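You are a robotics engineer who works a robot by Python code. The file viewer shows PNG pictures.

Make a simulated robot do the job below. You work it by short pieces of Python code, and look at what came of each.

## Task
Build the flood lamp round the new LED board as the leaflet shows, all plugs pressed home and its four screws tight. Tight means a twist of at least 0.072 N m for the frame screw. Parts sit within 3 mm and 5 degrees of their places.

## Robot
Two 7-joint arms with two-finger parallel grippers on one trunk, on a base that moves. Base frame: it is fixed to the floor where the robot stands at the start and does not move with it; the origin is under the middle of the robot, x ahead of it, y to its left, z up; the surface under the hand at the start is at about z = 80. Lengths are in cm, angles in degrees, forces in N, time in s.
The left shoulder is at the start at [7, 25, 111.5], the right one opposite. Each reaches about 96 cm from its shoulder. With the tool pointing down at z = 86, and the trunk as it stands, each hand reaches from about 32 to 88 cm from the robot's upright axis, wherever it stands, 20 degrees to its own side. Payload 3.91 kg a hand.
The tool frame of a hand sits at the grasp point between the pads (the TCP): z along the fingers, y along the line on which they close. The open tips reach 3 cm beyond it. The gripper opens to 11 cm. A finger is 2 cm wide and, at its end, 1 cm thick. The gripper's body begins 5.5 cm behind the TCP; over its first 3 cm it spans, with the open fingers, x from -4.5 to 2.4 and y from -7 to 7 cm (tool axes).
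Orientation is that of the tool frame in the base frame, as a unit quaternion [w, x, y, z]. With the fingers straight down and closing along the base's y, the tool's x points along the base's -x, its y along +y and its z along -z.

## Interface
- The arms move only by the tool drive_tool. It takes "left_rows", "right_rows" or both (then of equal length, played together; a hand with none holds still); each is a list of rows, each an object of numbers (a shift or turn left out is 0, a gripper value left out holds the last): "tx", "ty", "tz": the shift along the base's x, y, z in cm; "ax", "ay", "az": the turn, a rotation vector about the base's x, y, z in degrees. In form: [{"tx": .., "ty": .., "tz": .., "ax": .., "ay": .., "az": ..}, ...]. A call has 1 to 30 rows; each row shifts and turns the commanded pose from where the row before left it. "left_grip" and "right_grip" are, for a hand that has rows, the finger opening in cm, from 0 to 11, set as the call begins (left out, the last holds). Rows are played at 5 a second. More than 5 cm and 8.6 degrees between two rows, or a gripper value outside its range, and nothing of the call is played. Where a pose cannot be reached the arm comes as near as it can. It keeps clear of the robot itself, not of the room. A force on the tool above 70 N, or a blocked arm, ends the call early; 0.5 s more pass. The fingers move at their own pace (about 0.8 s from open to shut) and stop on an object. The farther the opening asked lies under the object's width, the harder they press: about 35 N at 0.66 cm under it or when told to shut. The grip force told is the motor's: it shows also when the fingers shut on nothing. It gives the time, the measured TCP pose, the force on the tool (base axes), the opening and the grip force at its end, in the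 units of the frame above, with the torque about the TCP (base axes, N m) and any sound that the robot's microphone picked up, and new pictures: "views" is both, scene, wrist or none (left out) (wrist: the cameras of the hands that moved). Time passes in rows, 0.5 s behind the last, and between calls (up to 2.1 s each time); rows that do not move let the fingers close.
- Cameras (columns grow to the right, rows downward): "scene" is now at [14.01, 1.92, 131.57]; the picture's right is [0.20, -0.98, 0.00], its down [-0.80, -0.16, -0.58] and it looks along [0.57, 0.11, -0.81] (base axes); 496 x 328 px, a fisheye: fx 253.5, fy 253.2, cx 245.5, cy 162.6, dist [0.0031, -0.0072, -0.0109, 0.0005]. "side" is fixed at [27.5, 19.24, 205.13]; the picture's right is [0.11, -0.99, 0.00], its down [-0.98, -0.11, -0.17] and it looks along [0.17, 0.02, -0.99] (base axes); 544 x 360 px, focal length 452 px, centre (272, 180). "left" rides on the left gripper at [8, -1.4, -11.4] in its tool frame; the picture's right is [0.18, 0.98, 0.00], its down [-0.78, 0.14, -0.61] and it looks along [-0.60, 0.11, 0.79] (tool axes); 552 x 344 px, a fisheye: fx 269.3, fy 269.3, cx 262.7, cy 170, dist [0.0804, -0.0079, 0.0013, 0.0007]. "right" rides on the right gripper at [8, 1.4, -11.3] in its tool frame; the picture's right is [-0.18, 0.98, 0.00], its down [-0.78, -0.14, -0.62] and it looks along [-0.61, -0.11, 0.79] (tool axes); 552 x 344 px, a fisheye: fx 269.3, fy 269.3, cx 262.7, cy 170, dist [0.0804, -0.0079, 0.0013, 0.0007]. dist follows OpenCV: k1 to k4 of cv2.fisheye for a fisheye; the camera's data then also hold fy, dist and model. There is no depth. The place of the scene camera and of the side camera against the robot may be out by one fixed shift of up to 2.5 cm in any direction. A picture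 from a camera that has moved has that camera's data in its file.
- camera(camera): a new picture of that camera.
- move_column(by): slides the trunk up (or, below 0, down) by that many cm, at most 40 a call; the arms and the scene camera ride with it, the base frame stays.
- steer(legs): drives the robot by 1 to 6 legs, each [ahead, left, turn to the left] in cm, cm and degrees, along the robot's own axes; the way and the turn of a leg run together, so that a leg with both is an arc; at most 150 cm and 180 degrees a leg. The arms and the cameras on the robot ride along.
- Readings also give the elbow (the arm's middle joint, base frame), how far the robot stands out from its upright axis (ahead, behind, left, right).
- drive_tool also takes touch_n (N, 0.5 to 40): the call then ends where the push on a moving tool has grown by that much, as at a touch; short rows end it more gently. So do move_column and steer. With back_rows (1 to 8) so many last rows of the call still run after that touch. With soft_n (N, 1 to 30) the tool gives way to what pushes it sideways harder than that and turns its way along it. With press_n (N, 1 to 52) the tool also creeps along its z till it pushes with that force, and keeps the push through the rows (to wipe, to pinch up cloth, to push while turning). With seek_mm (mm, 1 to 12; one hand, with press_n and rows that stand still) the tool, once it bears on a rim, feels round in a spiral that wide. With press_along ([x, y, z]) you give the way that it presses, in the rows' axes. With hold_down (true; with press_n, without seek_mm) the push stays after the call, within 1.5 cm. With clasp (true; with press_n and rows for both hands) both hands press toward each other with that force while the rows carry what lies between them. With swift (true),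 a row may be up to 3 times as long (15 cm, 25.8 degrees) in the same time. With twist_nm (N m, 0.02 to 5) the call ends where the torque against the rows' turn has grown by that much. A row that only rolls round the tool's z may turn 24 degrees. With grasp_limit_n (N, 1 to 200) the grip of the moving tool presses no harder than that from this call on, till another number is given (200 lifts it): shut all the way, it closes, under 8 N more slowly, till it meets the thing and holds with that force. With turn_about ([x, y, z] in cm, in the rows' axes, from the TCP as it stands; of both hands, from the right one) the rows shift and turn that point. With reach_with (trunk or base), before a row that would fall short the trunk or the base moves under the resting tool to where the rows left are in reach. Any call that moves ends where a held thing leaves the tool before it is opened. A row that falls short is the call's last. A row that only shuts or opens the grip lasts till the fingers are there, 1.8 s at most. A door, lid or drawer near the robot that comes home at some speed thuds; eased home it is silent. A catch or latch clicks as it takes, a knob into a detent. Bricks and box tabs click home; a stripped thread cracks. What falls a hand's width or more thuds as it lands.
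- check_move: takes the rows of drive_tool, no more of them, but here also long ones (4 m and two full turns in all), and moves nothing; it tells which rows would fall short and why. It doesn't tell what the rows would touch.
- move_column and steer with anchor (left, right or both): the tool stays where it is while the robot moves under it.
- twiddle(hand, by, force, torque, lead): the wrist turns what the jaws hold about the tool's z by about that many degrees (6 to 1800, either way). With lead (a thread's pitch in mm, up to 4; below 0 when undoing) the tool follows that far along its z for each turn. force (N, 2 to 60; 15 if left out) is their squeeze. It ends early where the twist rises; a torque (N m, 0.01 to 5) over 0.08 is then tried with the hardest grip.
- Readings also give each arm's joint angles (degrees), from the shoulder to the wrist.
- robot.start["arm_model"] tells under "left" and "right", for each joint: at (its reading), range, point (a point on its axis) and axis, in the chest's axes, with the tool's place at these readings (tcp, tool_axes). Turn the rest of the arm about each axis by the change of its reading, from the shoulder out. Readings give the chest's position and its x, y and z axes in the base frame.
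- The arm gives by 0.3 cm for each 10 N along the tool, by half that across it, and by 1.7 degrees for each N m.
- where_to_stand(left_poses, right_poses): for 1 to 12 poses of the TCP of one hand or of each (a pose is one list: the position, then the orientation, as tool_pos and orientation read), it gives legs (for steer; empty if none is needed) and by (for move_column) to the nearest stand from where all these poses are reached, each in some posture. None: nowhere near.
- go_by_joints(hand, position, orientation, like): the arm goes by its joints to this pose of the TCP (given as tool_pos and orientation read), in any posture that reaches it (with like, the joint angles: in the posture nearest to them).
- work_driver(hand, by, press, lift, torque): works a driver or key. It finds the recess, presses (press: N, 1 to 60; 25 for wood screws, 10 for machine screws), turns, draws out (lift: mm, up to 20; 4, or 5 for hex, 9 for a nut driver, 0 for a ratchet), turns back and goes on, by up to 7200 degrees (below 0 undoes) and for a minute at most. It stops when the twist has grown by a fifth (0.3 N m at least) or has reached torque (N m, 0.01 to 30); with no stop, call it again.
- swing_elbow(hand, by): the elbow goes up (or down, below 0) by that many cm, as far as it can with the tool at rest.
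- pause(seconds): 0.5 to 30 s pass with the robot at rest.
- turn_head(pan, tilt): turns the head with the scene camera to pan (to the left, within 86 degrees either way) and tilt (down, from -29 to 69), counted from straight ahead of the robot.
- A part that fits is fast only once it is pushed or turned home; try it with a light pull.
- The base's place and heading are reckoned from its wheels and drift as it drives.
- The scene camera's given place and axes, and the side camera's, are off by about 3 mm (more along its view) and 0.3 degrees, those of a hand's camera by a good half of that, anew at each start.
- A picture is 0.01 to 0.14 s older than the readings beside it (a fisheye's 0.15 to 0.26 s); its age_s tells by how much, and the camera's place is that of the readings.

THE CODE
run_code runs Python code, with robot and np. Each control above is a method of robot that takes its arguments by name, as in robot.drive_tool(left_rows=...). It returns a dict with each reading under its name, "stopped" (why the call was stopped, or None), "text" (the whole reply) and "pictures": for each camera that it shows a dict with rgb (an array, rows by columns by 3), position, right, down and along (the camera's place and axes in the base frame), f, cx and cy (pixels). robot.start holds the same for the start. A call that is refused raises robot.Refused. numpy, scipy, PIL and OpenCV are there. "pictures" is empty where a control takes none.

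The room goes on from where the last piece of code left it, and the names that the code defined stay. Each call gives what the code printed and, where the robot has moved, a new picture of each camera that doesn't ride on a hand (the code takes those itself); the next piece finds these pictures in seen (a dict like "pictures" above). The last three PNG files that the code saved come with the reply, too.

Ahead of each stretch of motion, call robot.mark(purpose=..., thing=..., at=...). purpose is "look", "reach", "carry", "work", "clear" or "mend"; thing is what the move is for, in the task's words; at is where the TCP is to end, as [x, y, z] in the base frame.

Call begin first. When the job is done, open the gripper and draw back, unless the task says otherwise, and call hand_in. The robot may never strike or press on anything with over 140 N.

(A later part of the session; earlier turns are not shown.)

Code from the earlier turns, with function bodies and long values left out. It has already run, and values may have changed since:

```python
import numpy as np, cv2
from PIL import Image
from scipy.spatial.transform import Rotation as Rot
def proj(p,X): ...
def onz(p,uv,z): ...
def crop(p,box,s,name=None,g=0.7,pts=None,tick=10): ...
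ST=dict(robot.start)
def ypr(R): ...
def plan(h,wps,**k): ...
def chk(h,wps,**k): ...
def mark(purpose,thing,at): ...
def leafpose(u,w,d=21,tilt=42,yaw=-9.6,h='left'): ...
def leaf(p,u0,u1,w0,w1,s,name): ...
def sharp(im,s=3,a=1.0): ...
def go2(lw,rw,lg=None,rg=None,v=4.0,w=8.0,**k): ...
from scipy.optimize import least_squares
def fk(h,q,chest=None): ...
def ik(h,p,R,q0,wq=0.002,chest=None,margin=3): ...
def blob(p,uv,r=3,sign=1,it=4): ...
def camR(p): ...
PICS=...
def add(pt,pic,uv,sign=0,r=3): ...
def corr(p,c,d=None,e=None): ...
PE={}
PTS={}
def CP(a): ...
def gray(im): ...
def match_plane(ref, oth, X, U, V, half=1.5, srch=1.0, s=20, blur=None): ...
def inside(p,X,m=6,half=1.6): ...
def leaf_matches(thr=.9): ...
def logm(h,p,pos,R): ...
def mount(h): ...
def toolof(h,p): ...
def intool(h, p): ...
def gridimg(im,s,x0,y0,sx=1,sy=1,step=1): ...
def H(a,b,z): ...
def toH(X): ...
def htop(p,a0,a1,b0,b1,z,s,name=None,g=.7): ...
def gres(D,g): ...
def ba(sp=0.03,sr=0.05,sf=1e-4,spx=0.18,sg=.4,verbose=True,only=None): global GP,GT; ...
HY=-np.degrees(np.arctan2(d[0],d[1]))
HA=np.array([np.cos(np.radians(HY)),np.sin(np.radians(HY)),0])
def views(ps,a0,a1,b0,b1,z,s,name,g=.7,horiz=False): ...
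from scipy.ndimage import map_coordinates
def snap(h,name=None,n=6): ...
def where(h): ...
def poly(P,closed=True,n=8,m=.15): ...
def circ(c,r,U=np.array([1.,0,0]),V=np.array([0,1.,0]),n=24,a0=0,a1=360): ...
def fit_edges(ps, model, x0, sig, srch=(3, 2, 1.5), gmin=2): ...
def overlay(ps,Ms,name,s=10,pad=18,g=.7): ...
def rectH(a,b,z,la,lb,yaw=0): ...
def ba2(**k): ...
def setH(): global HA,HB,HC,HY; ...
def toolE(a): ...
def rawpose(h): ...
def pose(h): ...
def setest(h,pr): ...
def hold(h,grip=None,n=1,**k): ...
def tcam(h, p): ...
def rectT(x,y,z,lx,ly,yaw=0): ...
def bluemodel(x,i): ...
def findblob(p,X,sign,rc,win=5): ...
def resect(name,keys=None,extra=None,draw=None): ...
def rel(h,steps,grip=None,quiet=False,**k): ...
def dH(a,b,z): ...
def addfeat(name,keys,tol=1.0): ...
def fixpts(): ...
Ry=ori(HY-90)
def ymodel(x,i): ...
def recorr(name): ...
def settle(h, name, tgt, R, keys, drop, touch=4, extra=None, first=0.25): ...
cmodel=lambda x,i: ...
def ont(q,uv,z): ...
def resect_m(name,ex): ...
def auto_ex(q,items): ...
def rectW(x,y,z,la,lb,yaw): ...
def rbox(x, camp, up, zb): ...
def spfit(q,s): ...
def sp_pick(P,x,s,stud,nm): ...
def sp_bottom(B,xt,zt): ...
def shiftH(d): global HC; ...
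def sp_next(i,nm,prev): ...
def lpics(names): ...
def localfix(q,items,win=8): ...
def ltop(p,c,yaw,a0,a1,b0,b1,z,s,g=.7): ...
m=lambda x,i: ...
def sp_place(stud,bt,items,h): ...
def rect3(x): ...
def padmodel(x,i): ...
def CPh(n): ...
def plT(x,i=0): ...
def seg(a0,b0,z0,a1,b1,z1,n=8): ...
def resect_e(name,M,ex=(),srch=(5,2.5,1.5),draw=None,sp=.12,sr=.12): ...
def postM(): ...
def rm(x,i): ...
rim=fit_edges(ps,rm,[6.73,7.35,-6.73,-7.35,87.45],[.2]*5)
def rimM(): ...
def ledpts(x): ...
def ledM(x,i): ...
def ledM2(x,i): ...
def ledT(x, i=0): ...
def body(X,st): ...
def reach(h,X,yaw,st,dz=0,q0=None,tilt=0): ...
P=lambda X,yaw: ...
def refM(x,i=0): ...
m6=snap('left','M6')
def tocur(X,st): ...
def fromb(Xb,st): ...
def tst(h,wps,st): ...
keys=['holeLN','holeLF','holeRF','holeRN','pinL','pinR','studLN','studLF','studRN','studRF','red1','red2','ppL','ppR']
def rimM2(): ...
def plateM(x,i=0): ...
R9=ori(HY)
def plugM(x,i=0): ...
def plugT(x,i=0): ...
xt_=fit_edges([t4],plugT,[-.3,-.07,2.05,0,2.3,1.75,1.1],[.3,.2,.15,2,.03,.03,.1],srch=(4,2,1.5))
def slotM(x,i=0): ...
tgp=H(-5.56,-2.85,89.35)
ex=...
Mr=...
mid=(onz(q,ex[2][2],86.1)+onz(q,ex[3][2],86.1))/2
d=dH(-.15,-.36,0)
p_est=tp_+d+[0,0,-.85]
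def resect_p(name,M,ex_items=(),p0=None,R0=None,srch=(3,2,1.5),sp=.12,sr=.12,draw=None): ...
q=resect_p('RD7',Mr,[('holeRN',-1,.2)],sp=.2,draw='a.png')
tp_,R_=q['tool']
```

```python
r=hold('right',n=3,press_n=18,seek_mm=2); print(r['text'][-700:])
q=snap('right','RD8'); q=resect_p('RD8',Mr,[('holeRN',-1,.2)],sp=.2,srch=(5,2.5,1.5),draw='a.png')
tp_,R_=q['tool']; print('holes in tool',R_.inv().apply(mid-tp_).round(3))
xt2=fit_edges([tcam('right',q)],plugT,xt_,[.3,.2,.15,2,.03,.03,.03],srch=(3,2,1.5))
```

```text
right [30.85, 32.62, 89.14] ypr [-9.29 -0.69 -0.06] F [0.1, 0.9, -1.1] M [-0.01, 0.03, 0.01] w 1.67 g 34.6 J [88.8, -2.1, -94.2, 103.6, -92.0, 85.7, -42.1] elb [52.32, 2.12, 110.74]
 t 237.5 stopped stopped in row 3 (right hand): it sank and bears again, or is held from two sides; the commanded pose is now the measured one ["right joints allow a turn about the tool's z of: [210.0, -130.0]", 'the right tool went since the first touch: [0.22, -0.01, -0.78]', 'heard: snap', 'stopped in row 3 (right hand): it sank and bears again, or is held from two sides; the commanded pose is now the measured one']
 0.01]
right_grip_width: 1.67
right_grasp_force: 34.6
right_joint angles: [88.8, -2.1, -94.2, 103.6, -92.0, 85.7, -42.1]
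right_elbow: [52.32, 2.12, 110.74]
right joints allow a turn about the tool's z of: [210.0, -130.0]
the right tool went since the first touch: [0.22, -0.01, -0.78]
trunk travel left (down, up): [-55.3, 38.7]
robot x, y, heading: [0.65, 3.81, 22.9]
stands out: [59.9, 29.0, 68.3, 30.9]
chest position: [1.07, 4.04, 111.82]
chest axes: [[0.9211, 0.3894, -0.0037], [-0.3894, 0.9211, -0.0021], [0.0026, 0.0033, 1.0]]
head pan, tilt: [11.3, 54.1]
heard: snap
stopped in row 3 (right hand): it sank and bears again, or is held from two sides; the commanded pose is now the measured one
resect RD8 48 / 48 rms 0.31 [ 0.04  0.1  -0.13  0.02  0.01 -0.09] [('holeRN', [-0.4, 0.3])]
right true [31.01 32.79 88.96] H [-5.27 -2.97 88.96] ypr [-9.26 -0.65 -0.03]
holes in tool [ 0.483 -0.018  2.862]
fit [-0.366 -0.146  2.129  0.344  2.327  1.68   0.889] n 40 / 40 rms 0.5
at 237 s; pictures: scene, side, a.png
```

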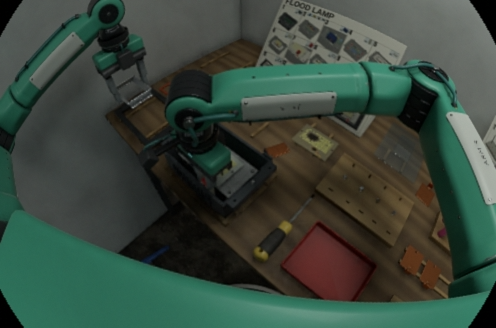

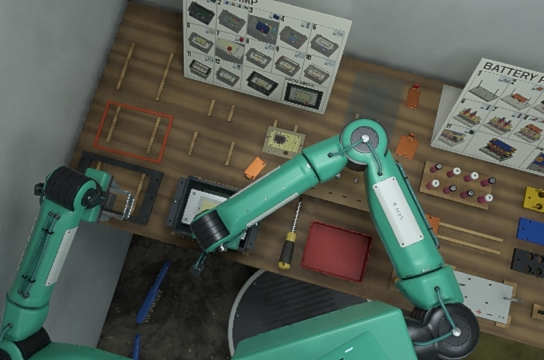

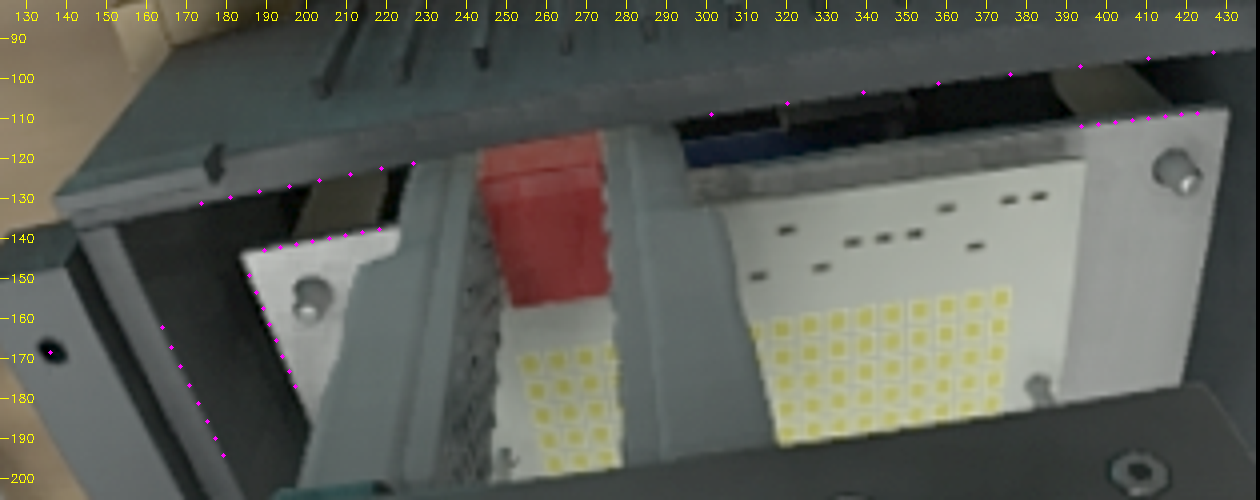

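```python
sd=snap('side'); sc=snap('scene'); e7=CP('E7'); c5=CP('C5'); c4=CP('C4'); s4=CP('S4')
ims=[ltop(p,(74,-5),HY,-12,12,-10,10,81,21,g=.8) for p in [s4,e7,c5,c4]]
Image.fromarray(np.concatenate(ims,1)).save('a.png')
crop(e7,(375,95,505,200),10,'b.png',g=.9)
uv=proj(c5,np.array([74,-5,81])).astype(int); crop(c5,(uv[0]-45,uv[1]-38,uv[0]+45,uv[1]+38),13,'c.png',g=.6)
# which stored pictures see the glass, and from how far
for k,(p,h) in PICS.items():
    if h in('left','right'):
        pp_=corr(p,h); u=proj(pp_,np.array([74,-5,81.]))
        if 0<u[0]<552 and 0<u[1]<200+ (140 if u[0]>470 else 0): print(k,u.round(0),pp_['position'].round(0))
```

```text
L0 [ 60. 172.] [ 26.  42. 129.]
T1 [419. 172.] [ 50.  17. 110.]
R0 [247. 149.] [ 50.   2. 119.]
RL1 [466. 198.] [ 29. -33. 114.]
Y1 [509. 173.] [ 45.   9. 100.]
Y2 [526. 190.] [46.  9. 97.]
K1 [485. 195.] [ 46.  13. 100.]
K2 [501. 213.] [46. 13. 97.]
D2 [477. 243.] [47. 18. 97.]
SP [548. 206.] [ 35.  35. 103.]
RP1 [485.   9.] [ 57.   0. 101.]
SP4 [545. 205.] [ 35.  36. 104.]
E7 [439. 159.] [ 44.  15. 112.]
E8 [523. 244.] [ 39.  43. 102.]
E9 [529. 248.] [ 39.  43. 100.]
E10 [518. 228.] [ 39.  42. 105.]
at 237 s; pictures: a.png, b.png, c.png
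```

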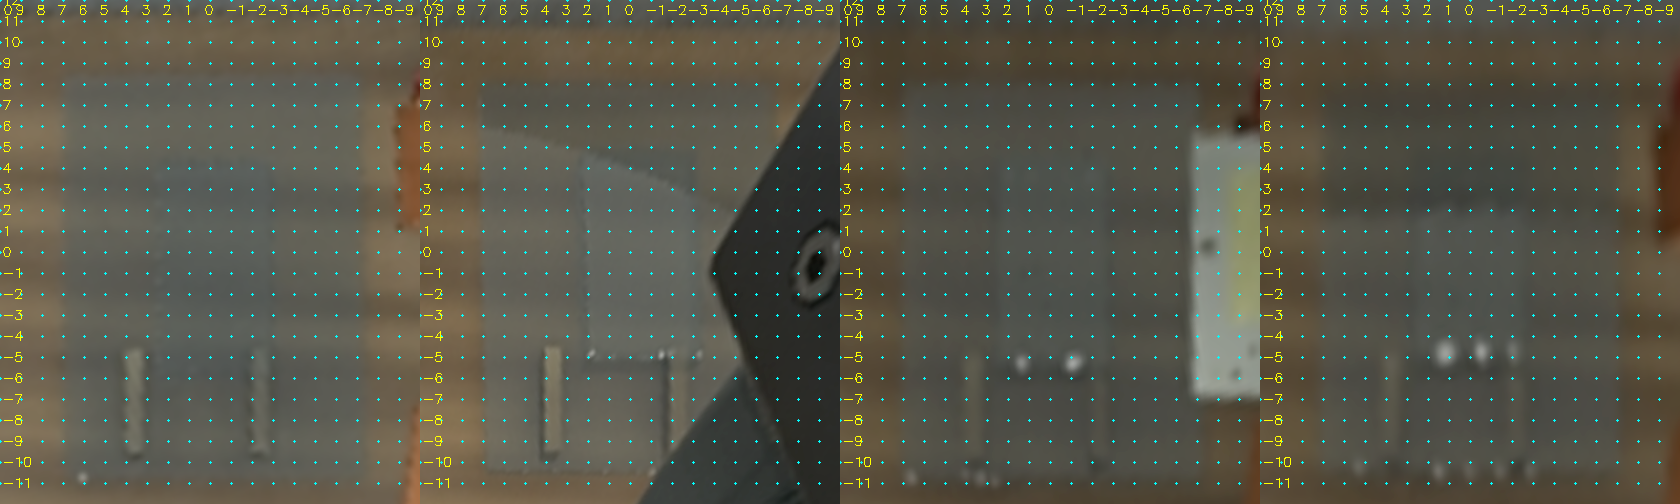

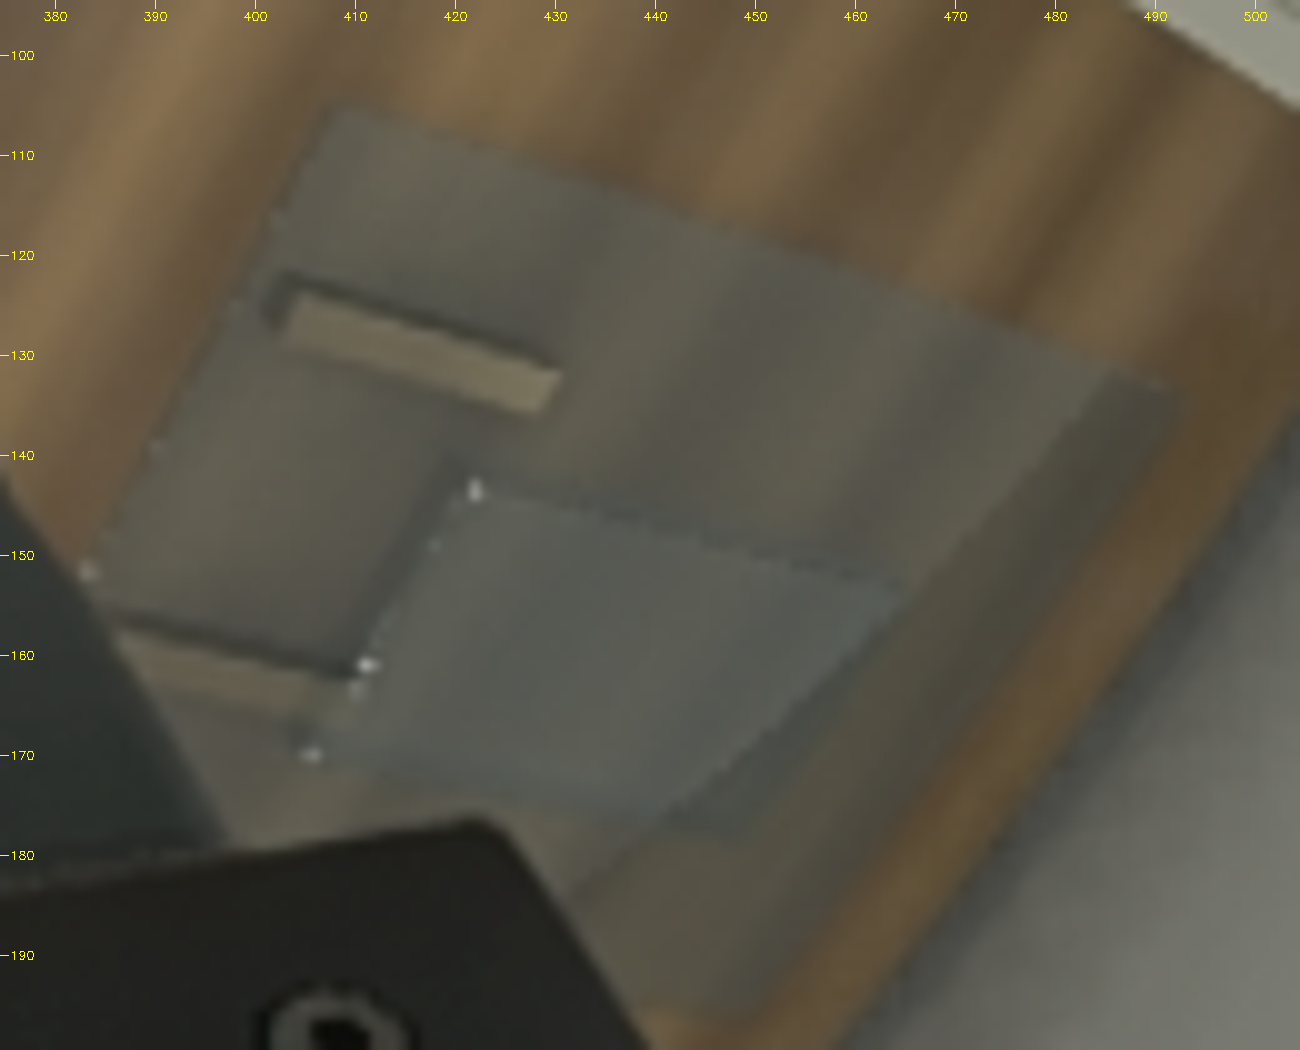

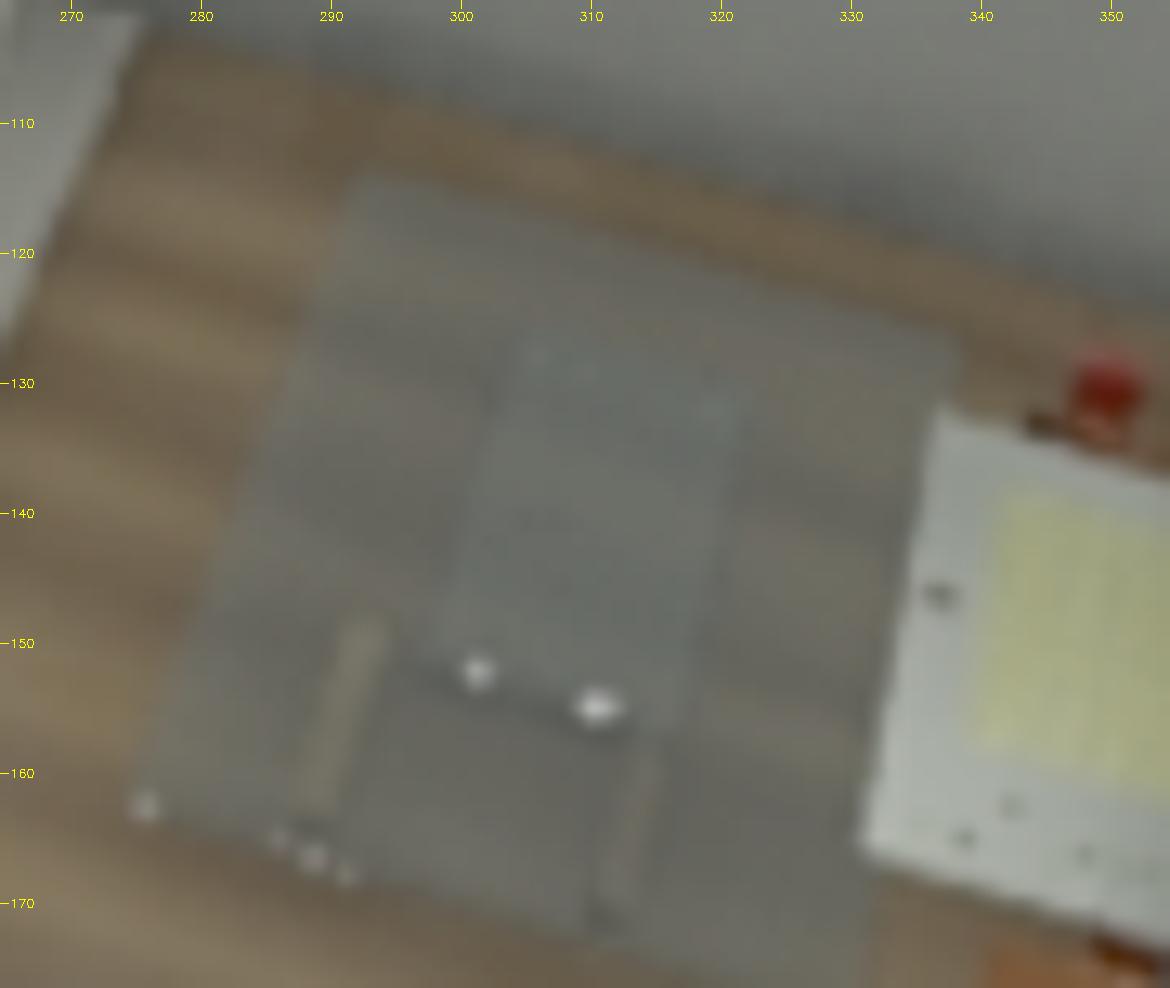

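```python
m8=snap('left','M8b'); t8=tcam('left',m8); t6=tcam('left',m6)
def refT(x,i=0):
    R=Rot.from_euler('ZXY',x[3:6],degrees=True); c=np.array(x[:3])  # c: middle of the hole line on the ears' top
    P_=lambda L:c+R.apply(L); h_=-1.07; la=x[6]/2; lb=x[7]/2; e=5.65
    return np.concatenate([poly(P_([[-lb,la,h_],[lb,la,h_]]),False,n=12),poly(P_([[-lb,-la,h_],[lb,-la,h_]]),False,n=12),poly(P_([[e,-3,0],[e,3,0]]),False),poly(P_([[e,3,0],[5,3,0]]),False,n=3),poly(P_([[e,-3,0],[5,-3,0]]),False,n=3),poly(P_([[-lb,-la,h_],[-lb,la,h_]]),False),circ(P_([4.95,0,0]),.25,n=12)])
tr=fit_edges([t6],refT,[.1,.06,3.2,0,0,0,7.12,9.3],[.3,.2,.1,1,1,1,.05,.2],srch=(4,2,1.5))
tr2=fit_edges([t8],refT,tr,[.3,.2,.1,1,1,1,.02,.02],srch=(2,1.5))
overlay([t6,t8],[refT(tr),refT(tr2)],'a.png',s=5,pad=8)
gc=np.array([74,-5,0])-1.1*HA
go2([(H(0,10,97),Ry),(H(-tr[1],-tr[0],94),Ry),(H(-tr[1],-tr[0],90.8),Ry)],[(H(0,-15,98),R9),(gc+[-4,0,97],R9),(gc+[0,0,92],R9)],check=True)
qq,e=ik('right',gc+[0,0,84],R9,ST['right_joint angles']); print(qq.round(0),e,fk('right',qq)[2].round(0))
```

```text
fit [ 0.146  0.057  3.555  0.694 -0.246  0.56   7.14  10.118] n 56 / 58 rms 0.42
fit [ 0.15   0.092  3.563  0.183 -0.841  0.366  7.202 10.115] n 57 / 58 rms 0.48
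18 every row is in reach
[  86.   53.  -97.   89.  -92.   79. -112.] 0.0009252170316800057 [[ 14. -10. 112.]
 [ 17. -17. 112.]
 [ 27. -23. 111.]
 [ 53. -35. 110.]
 [ 60. -26. 108.]
 [ 73.  -5. 103.]
 [ 73.  -5.  98.]]
at 237 s; pictures: scene, side, a.png
```

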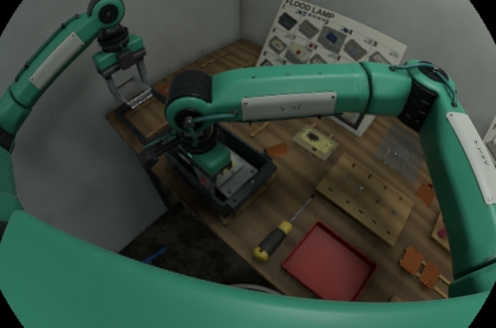

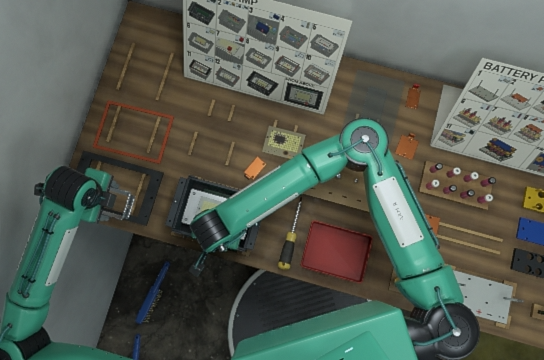

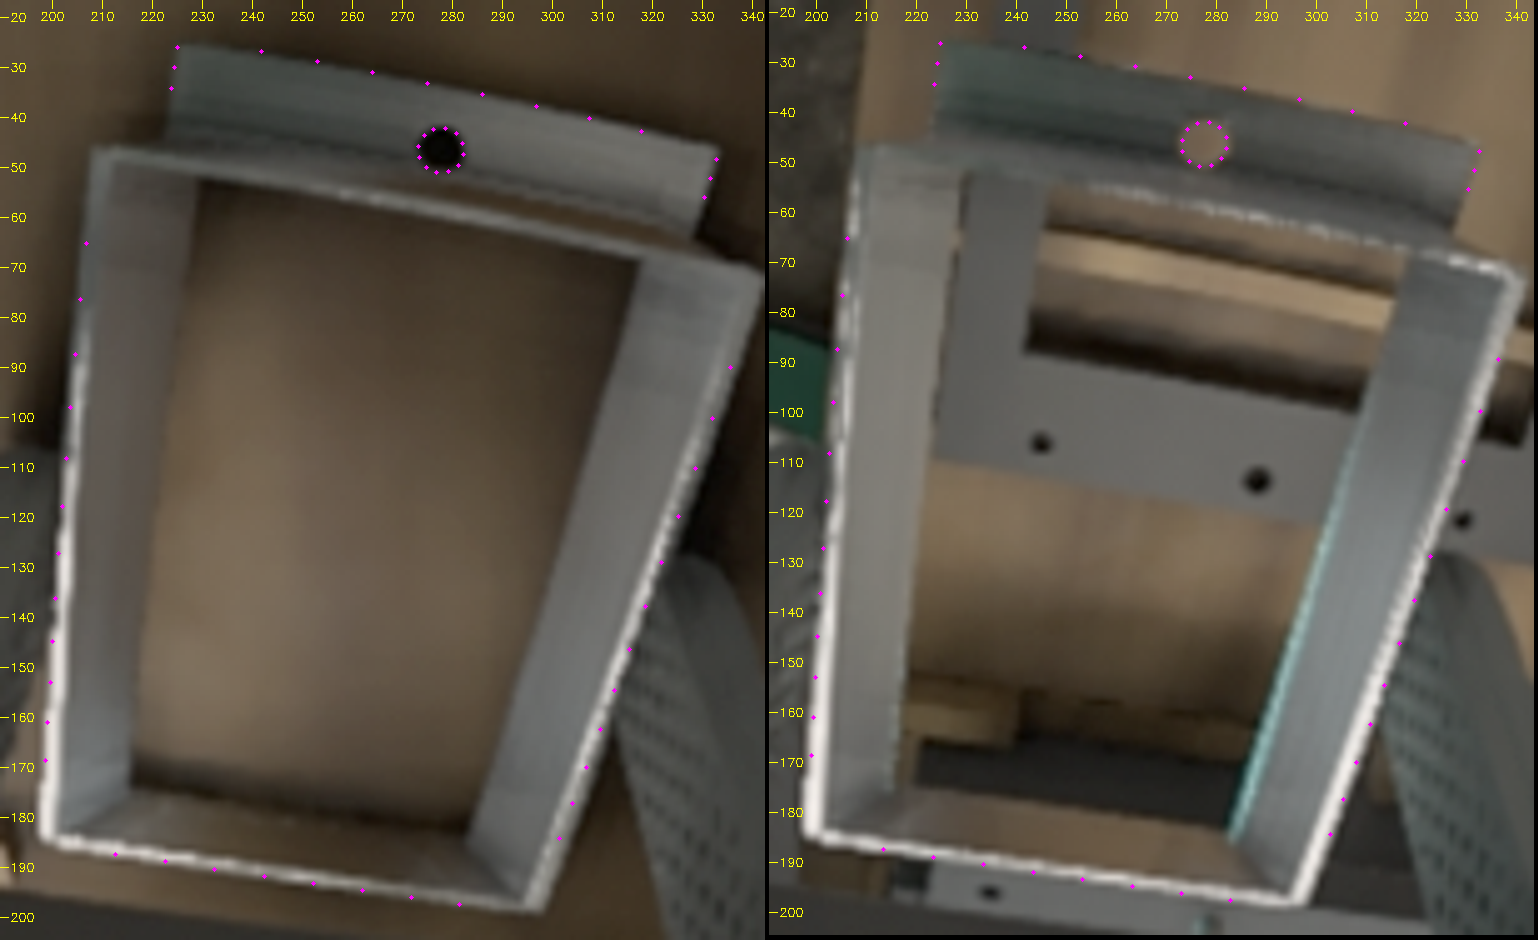

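```python
mark('clear','red plug',H(-5.2,-3.5,93.5))
r=rel('right',[(0,0,0),(0,0,0),(0,0,.7),(0,0,1.8),tuple(dH(.2,-.6,2.2))],grip=3.0)
qa=snap('right','RD9')
mark('carry','reflector',H(-.07,-.2,89.35))
r=go2([(H(0,10,97),Ry),(H(-.07,-.2,94),Ry),(H(-.07,-.2,91),Ry)],[(H(1,-17,98),R9),(gc+[-4,0,97],R9),(gc+[0,0,91],R9)],rg=7)
q=snap('left','M9'); g1=snap('right','G1')
X=np.array([PTS[k] for k in keys])
crop(q,(120,0,440,230),4,'a.png',g=.7,pts=proj(q,X)); where('left')
crop(qa,(190,60,340,190),6,'b.png',g=.7); crop(g1,(110,0,430,230),4,'c.png',g=.8)
```

```text
right [31.02, 32.11, 93.77] ypr [-9.17 -0.25  0.21] F [-0.8, -0.5, 0.6] M [0.02, 0.0, -0.02] w 2.97 g 0.0 J [92.3, -1.0, -90.2, 105.3, -88.1, 88.7, -41.6] elb [52.52, 1.67, 113.55]
 t 239.7 stopped None ["right joints allow a turn about the tool's z of: [210.0, -130.0]"]
left [36.7, 34.83, 90.85] ypr [-9.933e+01 -2.500e-01  6.000e-02] F [0.9, -0.2, -0.5] M [0.02, 0.02, -0.01] w 6.88 g 18.9 J [73.4, 42.0, -76.0, 125.2, 81.1, -99.2, -41.3] elb [15.06, 64.31, 104.21]
right [73.04, -4.97, 90.9] ypr [-9.29 -0.13  0.22] F [-0.2, 0.5, -0.5] M [-0.01, 0.01, 0.02] w 6.98 g 0.2 J [84.4, 54.7, -85.9, 91.2, -93.3, 89.3, -111.5] elb [51.97, -36.03, 110.4]
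 t 244.5 stopped None ["left joints allow a turn about the tool's z of: [130.0, -210.0]", "right joints allow a turn about the tool's z of: [280.0, -60.0]"]
left true [36.7  34.84 90.75] H [ 3.000e-02 -5.000e-02  9.075e+01] ypr [-9.931e+01 -2.600e-01  7.000e-02]
at 245 s; pictures: scene, side, a.png, b.png, c.png
```

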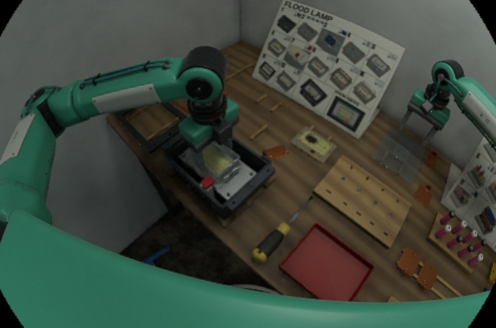

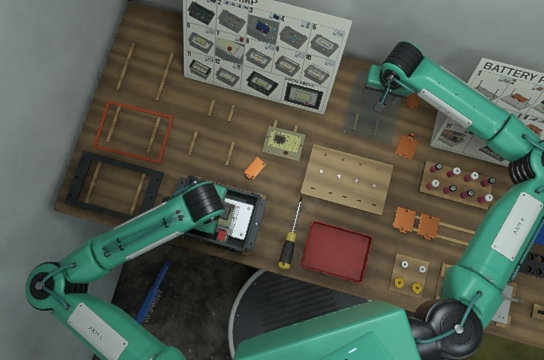

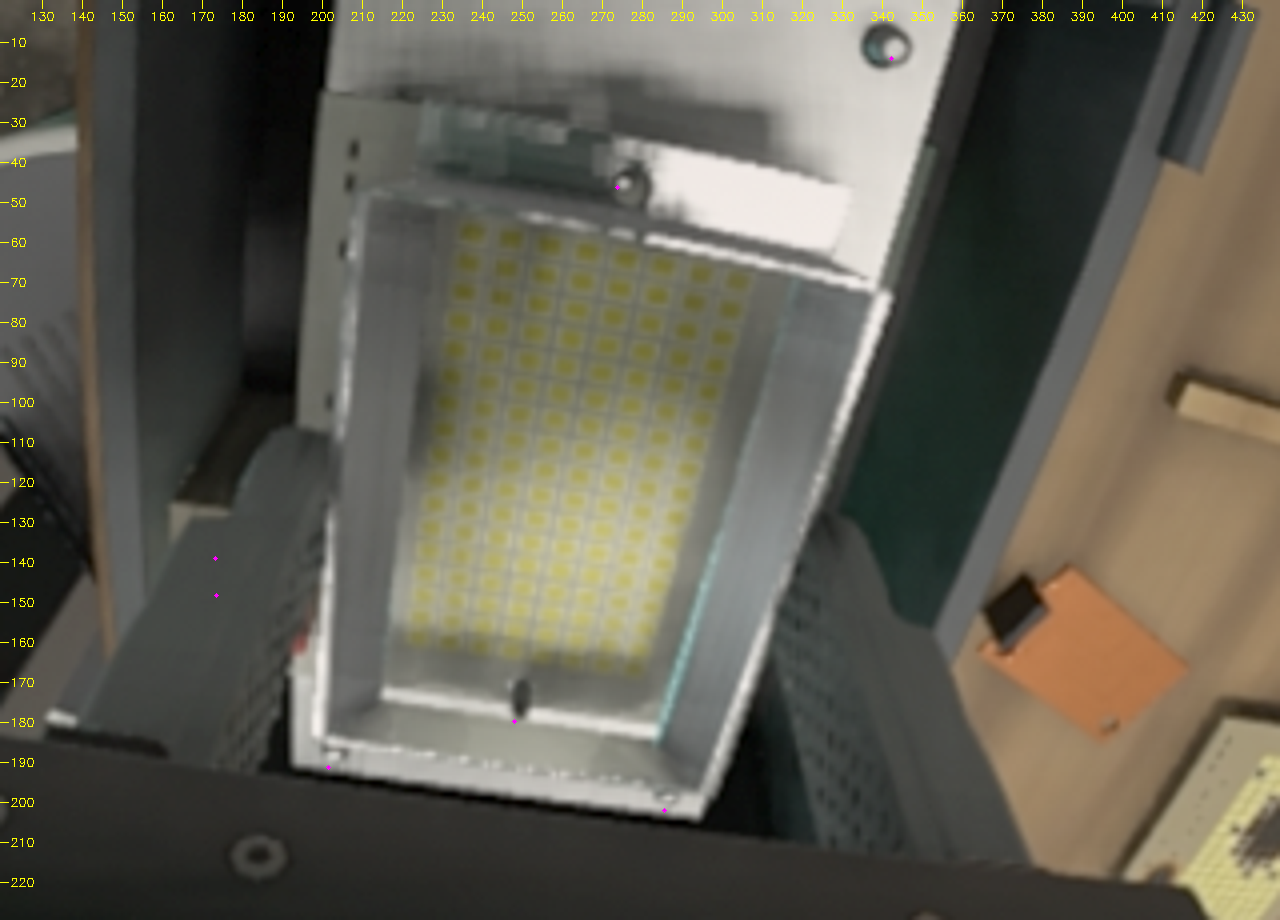

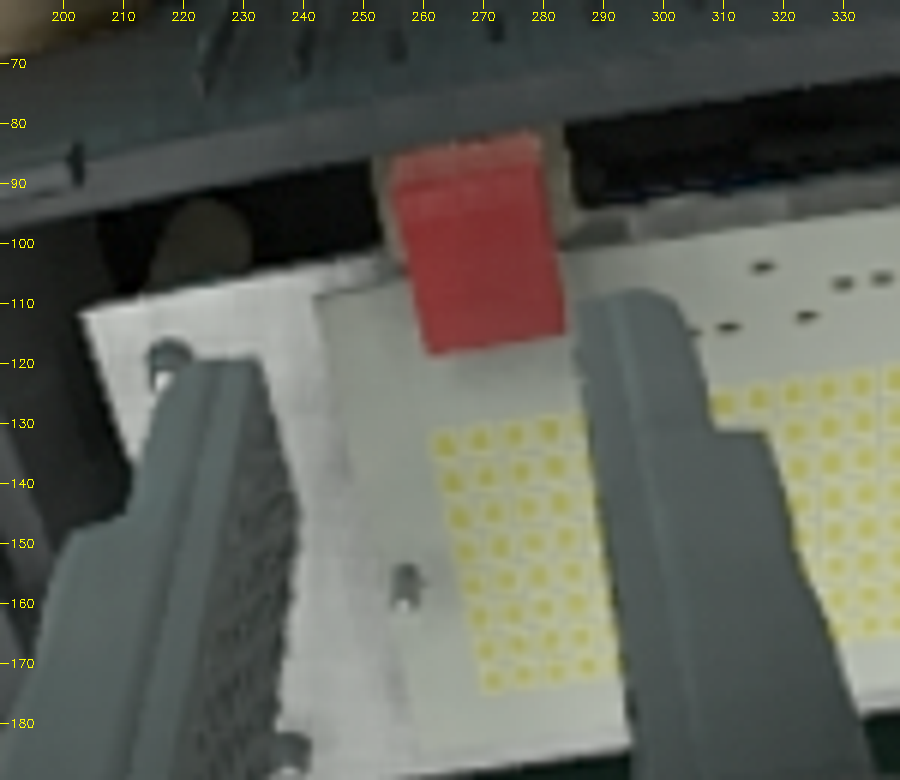

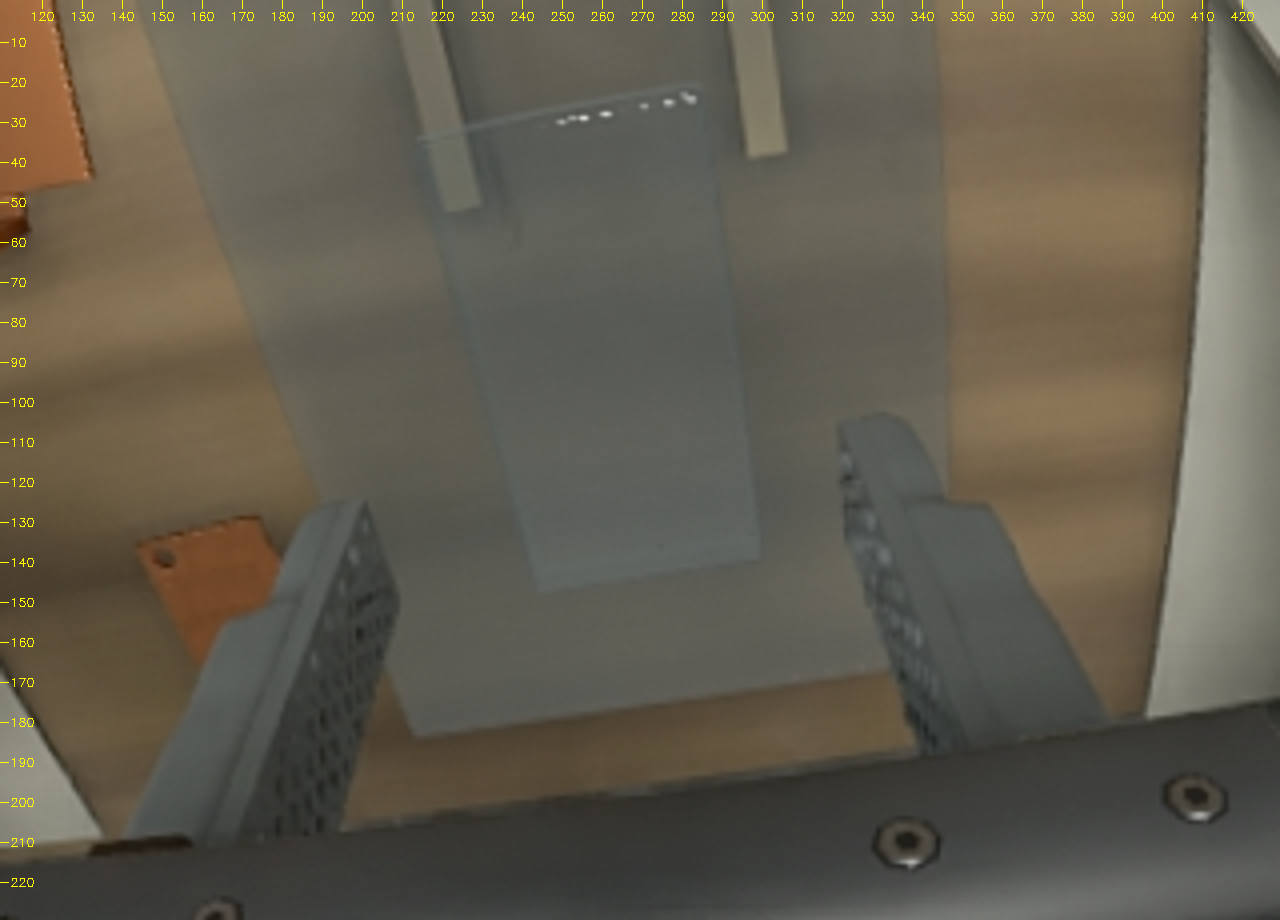

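```python
Ml=np.concatenate([seg(rim[0],-1,rim[4],rim[0],6.5,rim[4]),seg(rim[1],-1,rim[4],rim[1],6.5,rim[4]),seg(rim[2],0,rim[4],rim[2],6,rim[4]),seg(rim[3],0,rim[4],rim[3],6,rim[4]),seg(4.6,5,85.08,4.6,8,85.08),seg(-4.6,5.6,85.08,-4.6,6.8,85.08,4),seg(-4.2,-8.65,85.08,4.2,-8.65,85.08),circ(H(3.6,7.51,85.08),.38,n=14),seg(-4.4,5.38,86.02,-3.3,5.38,86.02,5)])
q=resect_p('M9',Ml,[],sp=.2,srch=(4,2.5,1.5),draw='a.png')
tp_,R_=q['tool']
pl=onz(q,[275.6,45.7],86.66); pr_=onz(q,[249.3,171.0],86.02)
print('pinL H',toH(pl).round(2),'tool',R_.inv().apply(pl-tp_).round(3)); print('pinR base-front H',toH(pr_).round(2),R_.inv().apply(pr_-tp_).round(3))
for k in('ppL','ppR'): print(k,R_.inv().apply(PTS[k]+dH(0,-.05,0)-tp_).round(3))
print('hole in tool',ont(t8,[277.6,46.4],3.2).round(3),ont(t8,[277.6,46.4],3.5).round(3))
Image.fromarray(np.concatenate([crop(q,(262,30,292,60),18,g=.8),crop(q,(235,160,265,190),18,g=.8)],1)).save('b.png')
```

```text
resect M9 70 / 71 rms 0.38 [-0.1  -0.15  0.16  0.03  0.01  0.12] []
left true [36.62 34.7  90.8 ] H [-4.00e-02 -2.00e-01  9.08e+01] ypr [-9.917e+01 -2.900e-01  6.000e-02]
pinL H [2.000e-02 4.810e+00 8.666e+01] tool [4.991 0.048 4.165]
pinR base-front H [-2.000e-02 -4.880e+00  8.602e+01] [-4.703  0.017  4.755]
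ppL [5.078 0.024 4.165]
ppR [-4.822  0.038  4.114]
hole in tool [5.166 0.078 3.2  ] [5.106 0.106 3.5  ]
at 245 s; pictures: a.png, b.png
```

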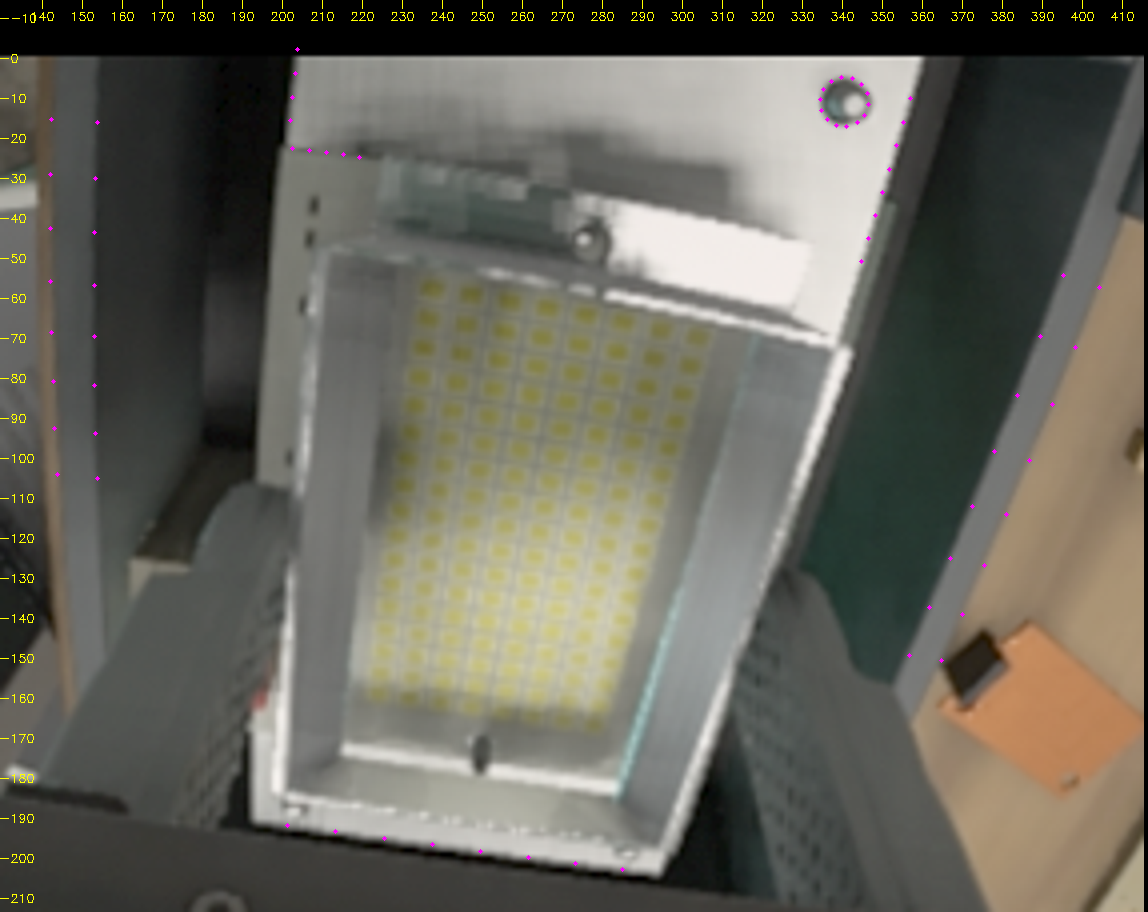

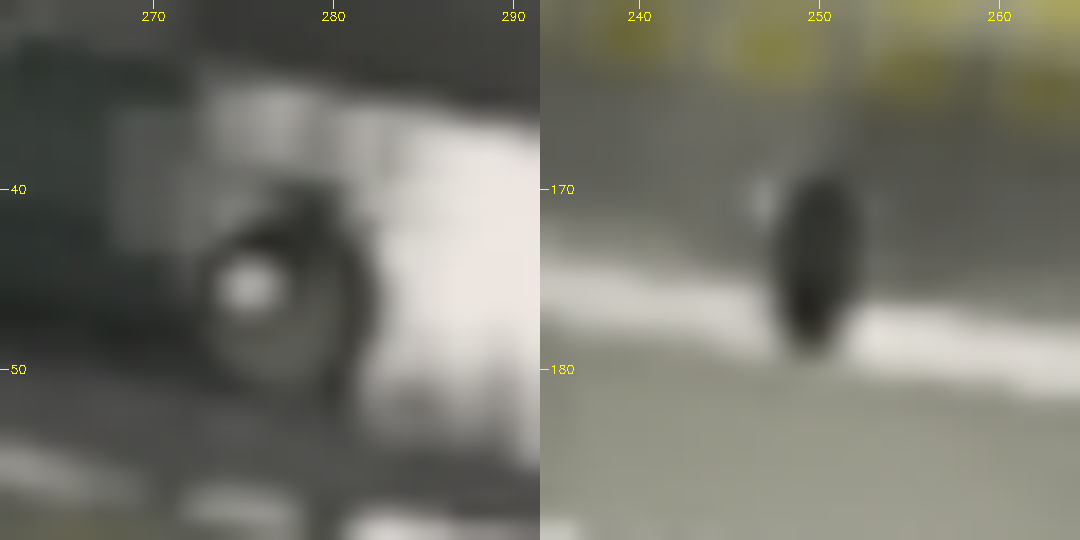

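```python
mark('carry','reflector',H(-.07,-.3,89.35))
r=rel('left',[tuple(dH(-.03,-.1,-.3))]+[(0,0,-.25)]*6,touch_n=4)
q=snap('left','M10')
Ml2=np.concatenate([seg(rim[0],0,rim[4],rim[0],6.5,rim[4]),seg(rim[1],0,rim[4],rim[1],6.5,rim[4]),seg(rim[2],1.5,rim[4],rim[2],6,rim[4]),seg(rim[3],1.5,rim[4],rim[3],6,rim[4]),seg(4.6,5,85.08,4.6,8,85.08),seg(-4.6,5.6,85.08,-4.6,6.8,85.08,4),circ(H(3.6,7.51,85.08),.38,n=14),seg(-4.4,5.38,86.02,-3.3,5.38,86.02,5)])
q=resect_p('M10',Ml2,[],sp=.2,srch=(5,2.5,1.5),draw='a.png')
crop(q,(262,30,292,60),18,'b.png',g=.8)
tr3=fit_edges([tcam('left',q)],refT,tr2,[.3,.2,.2,1,2,2,.02,.02],srch=(2,1.5))
```

```text
left [36.64, 34.73, 89.36] ypr [-9.924e+01 -1.600e-01 -1.000e-02] F [0.3, 0.3, -0.4] M [0.01, -0.03, 0.03] w 6.88 g 19.6 J [72.0, 42.1, -77.0, 125.0, 79.1, -98.1, -41.6] elb [14.78, 64.69, 103.73]
 t 246.8 stopped stopped in row 7 (left hand): the force on the tool changed by as much as was asked; the commanded pose now lies on the row's line, as far along as the tool got ["left joints allow a turn about the tool's z of: [130.0, -210.0]", "stopped in row 7 (left hand): the force on the tool changed by as much as was asked; the commanded pose now lies on the row's line, as far along as the tool got"]
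resect M10 61 / 63 rms 0.42 [ 0.01 -0.13  0.01  0.03  0.03  0.07] []
left true [36.58 34.63 89.23] H [-6.000e-02 -2.700e-01  8.923e+01] ypr [-9.908e+01 -9.000e-02  1.000e-02]
fit [ 0.133  0.088  3.66   0.4   -1.919  0.807  7.216 10.11 ] n 54 / 58 rms 0.6
at 247 s; pictures: scene, side, a.png, b.png
```

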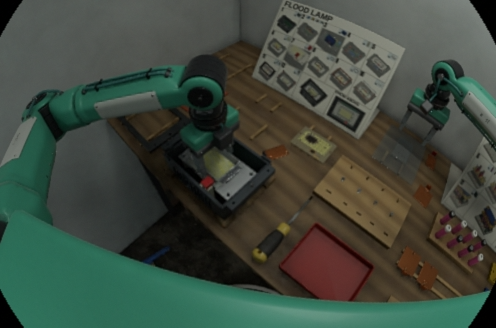

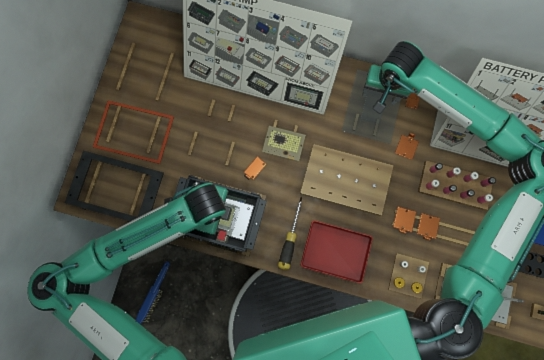

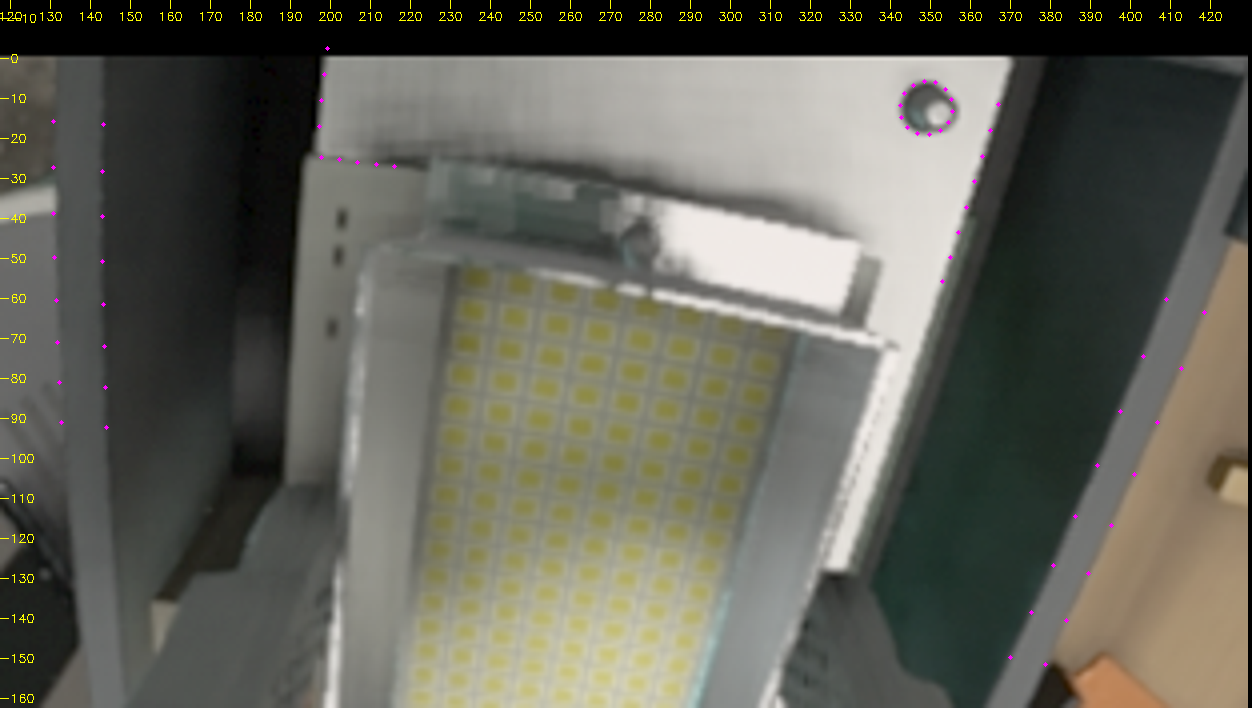

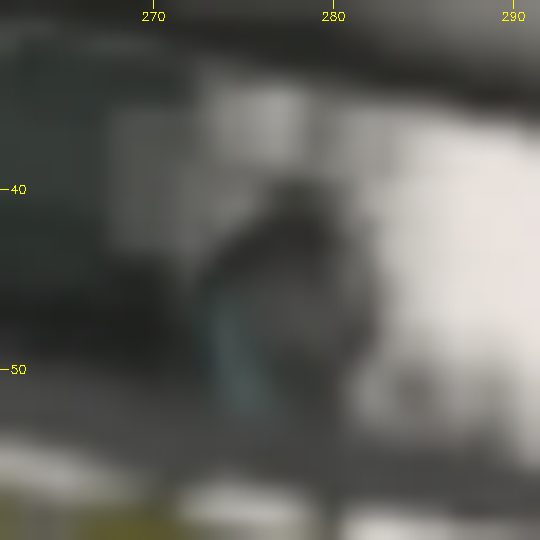

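```python
sd=snap('side','S7'); m2=CP('M2'); m3=CP('M3'); m8=CP('M8b'); m7=CP('M7')
ims=[ltop(p,(57.5,62),HY,-9,9,-12,12,80.2,34,g=.8) for p in [sd,m2,m3,m8]]
Image.fromarray(np.concatenate([np.concatenate(ims[:2],1),np.concatenate(ims[2:],1)],0)).save('a.png')
ims=[ltop(p,(42,65),HY,-9,9,-13,13,81.2,32,g=.7) for p in [sd,m2,m3,m8]]
Image.fromarray(np.concatenate([np.concatenate(ims[:2],1),np.concatenate(ims[2:],1)],0)).save('b.png')
print([p['position'].round(1) for p in (m2,m3,m8)])
```

```text
[array([ 65.7,  64.1, 110.5]), array([ 79.5,  66.2, 110.8]), array([ 35.4,  67.8, 110.6])]
at 247 s; pictures: a.png, b.png
```

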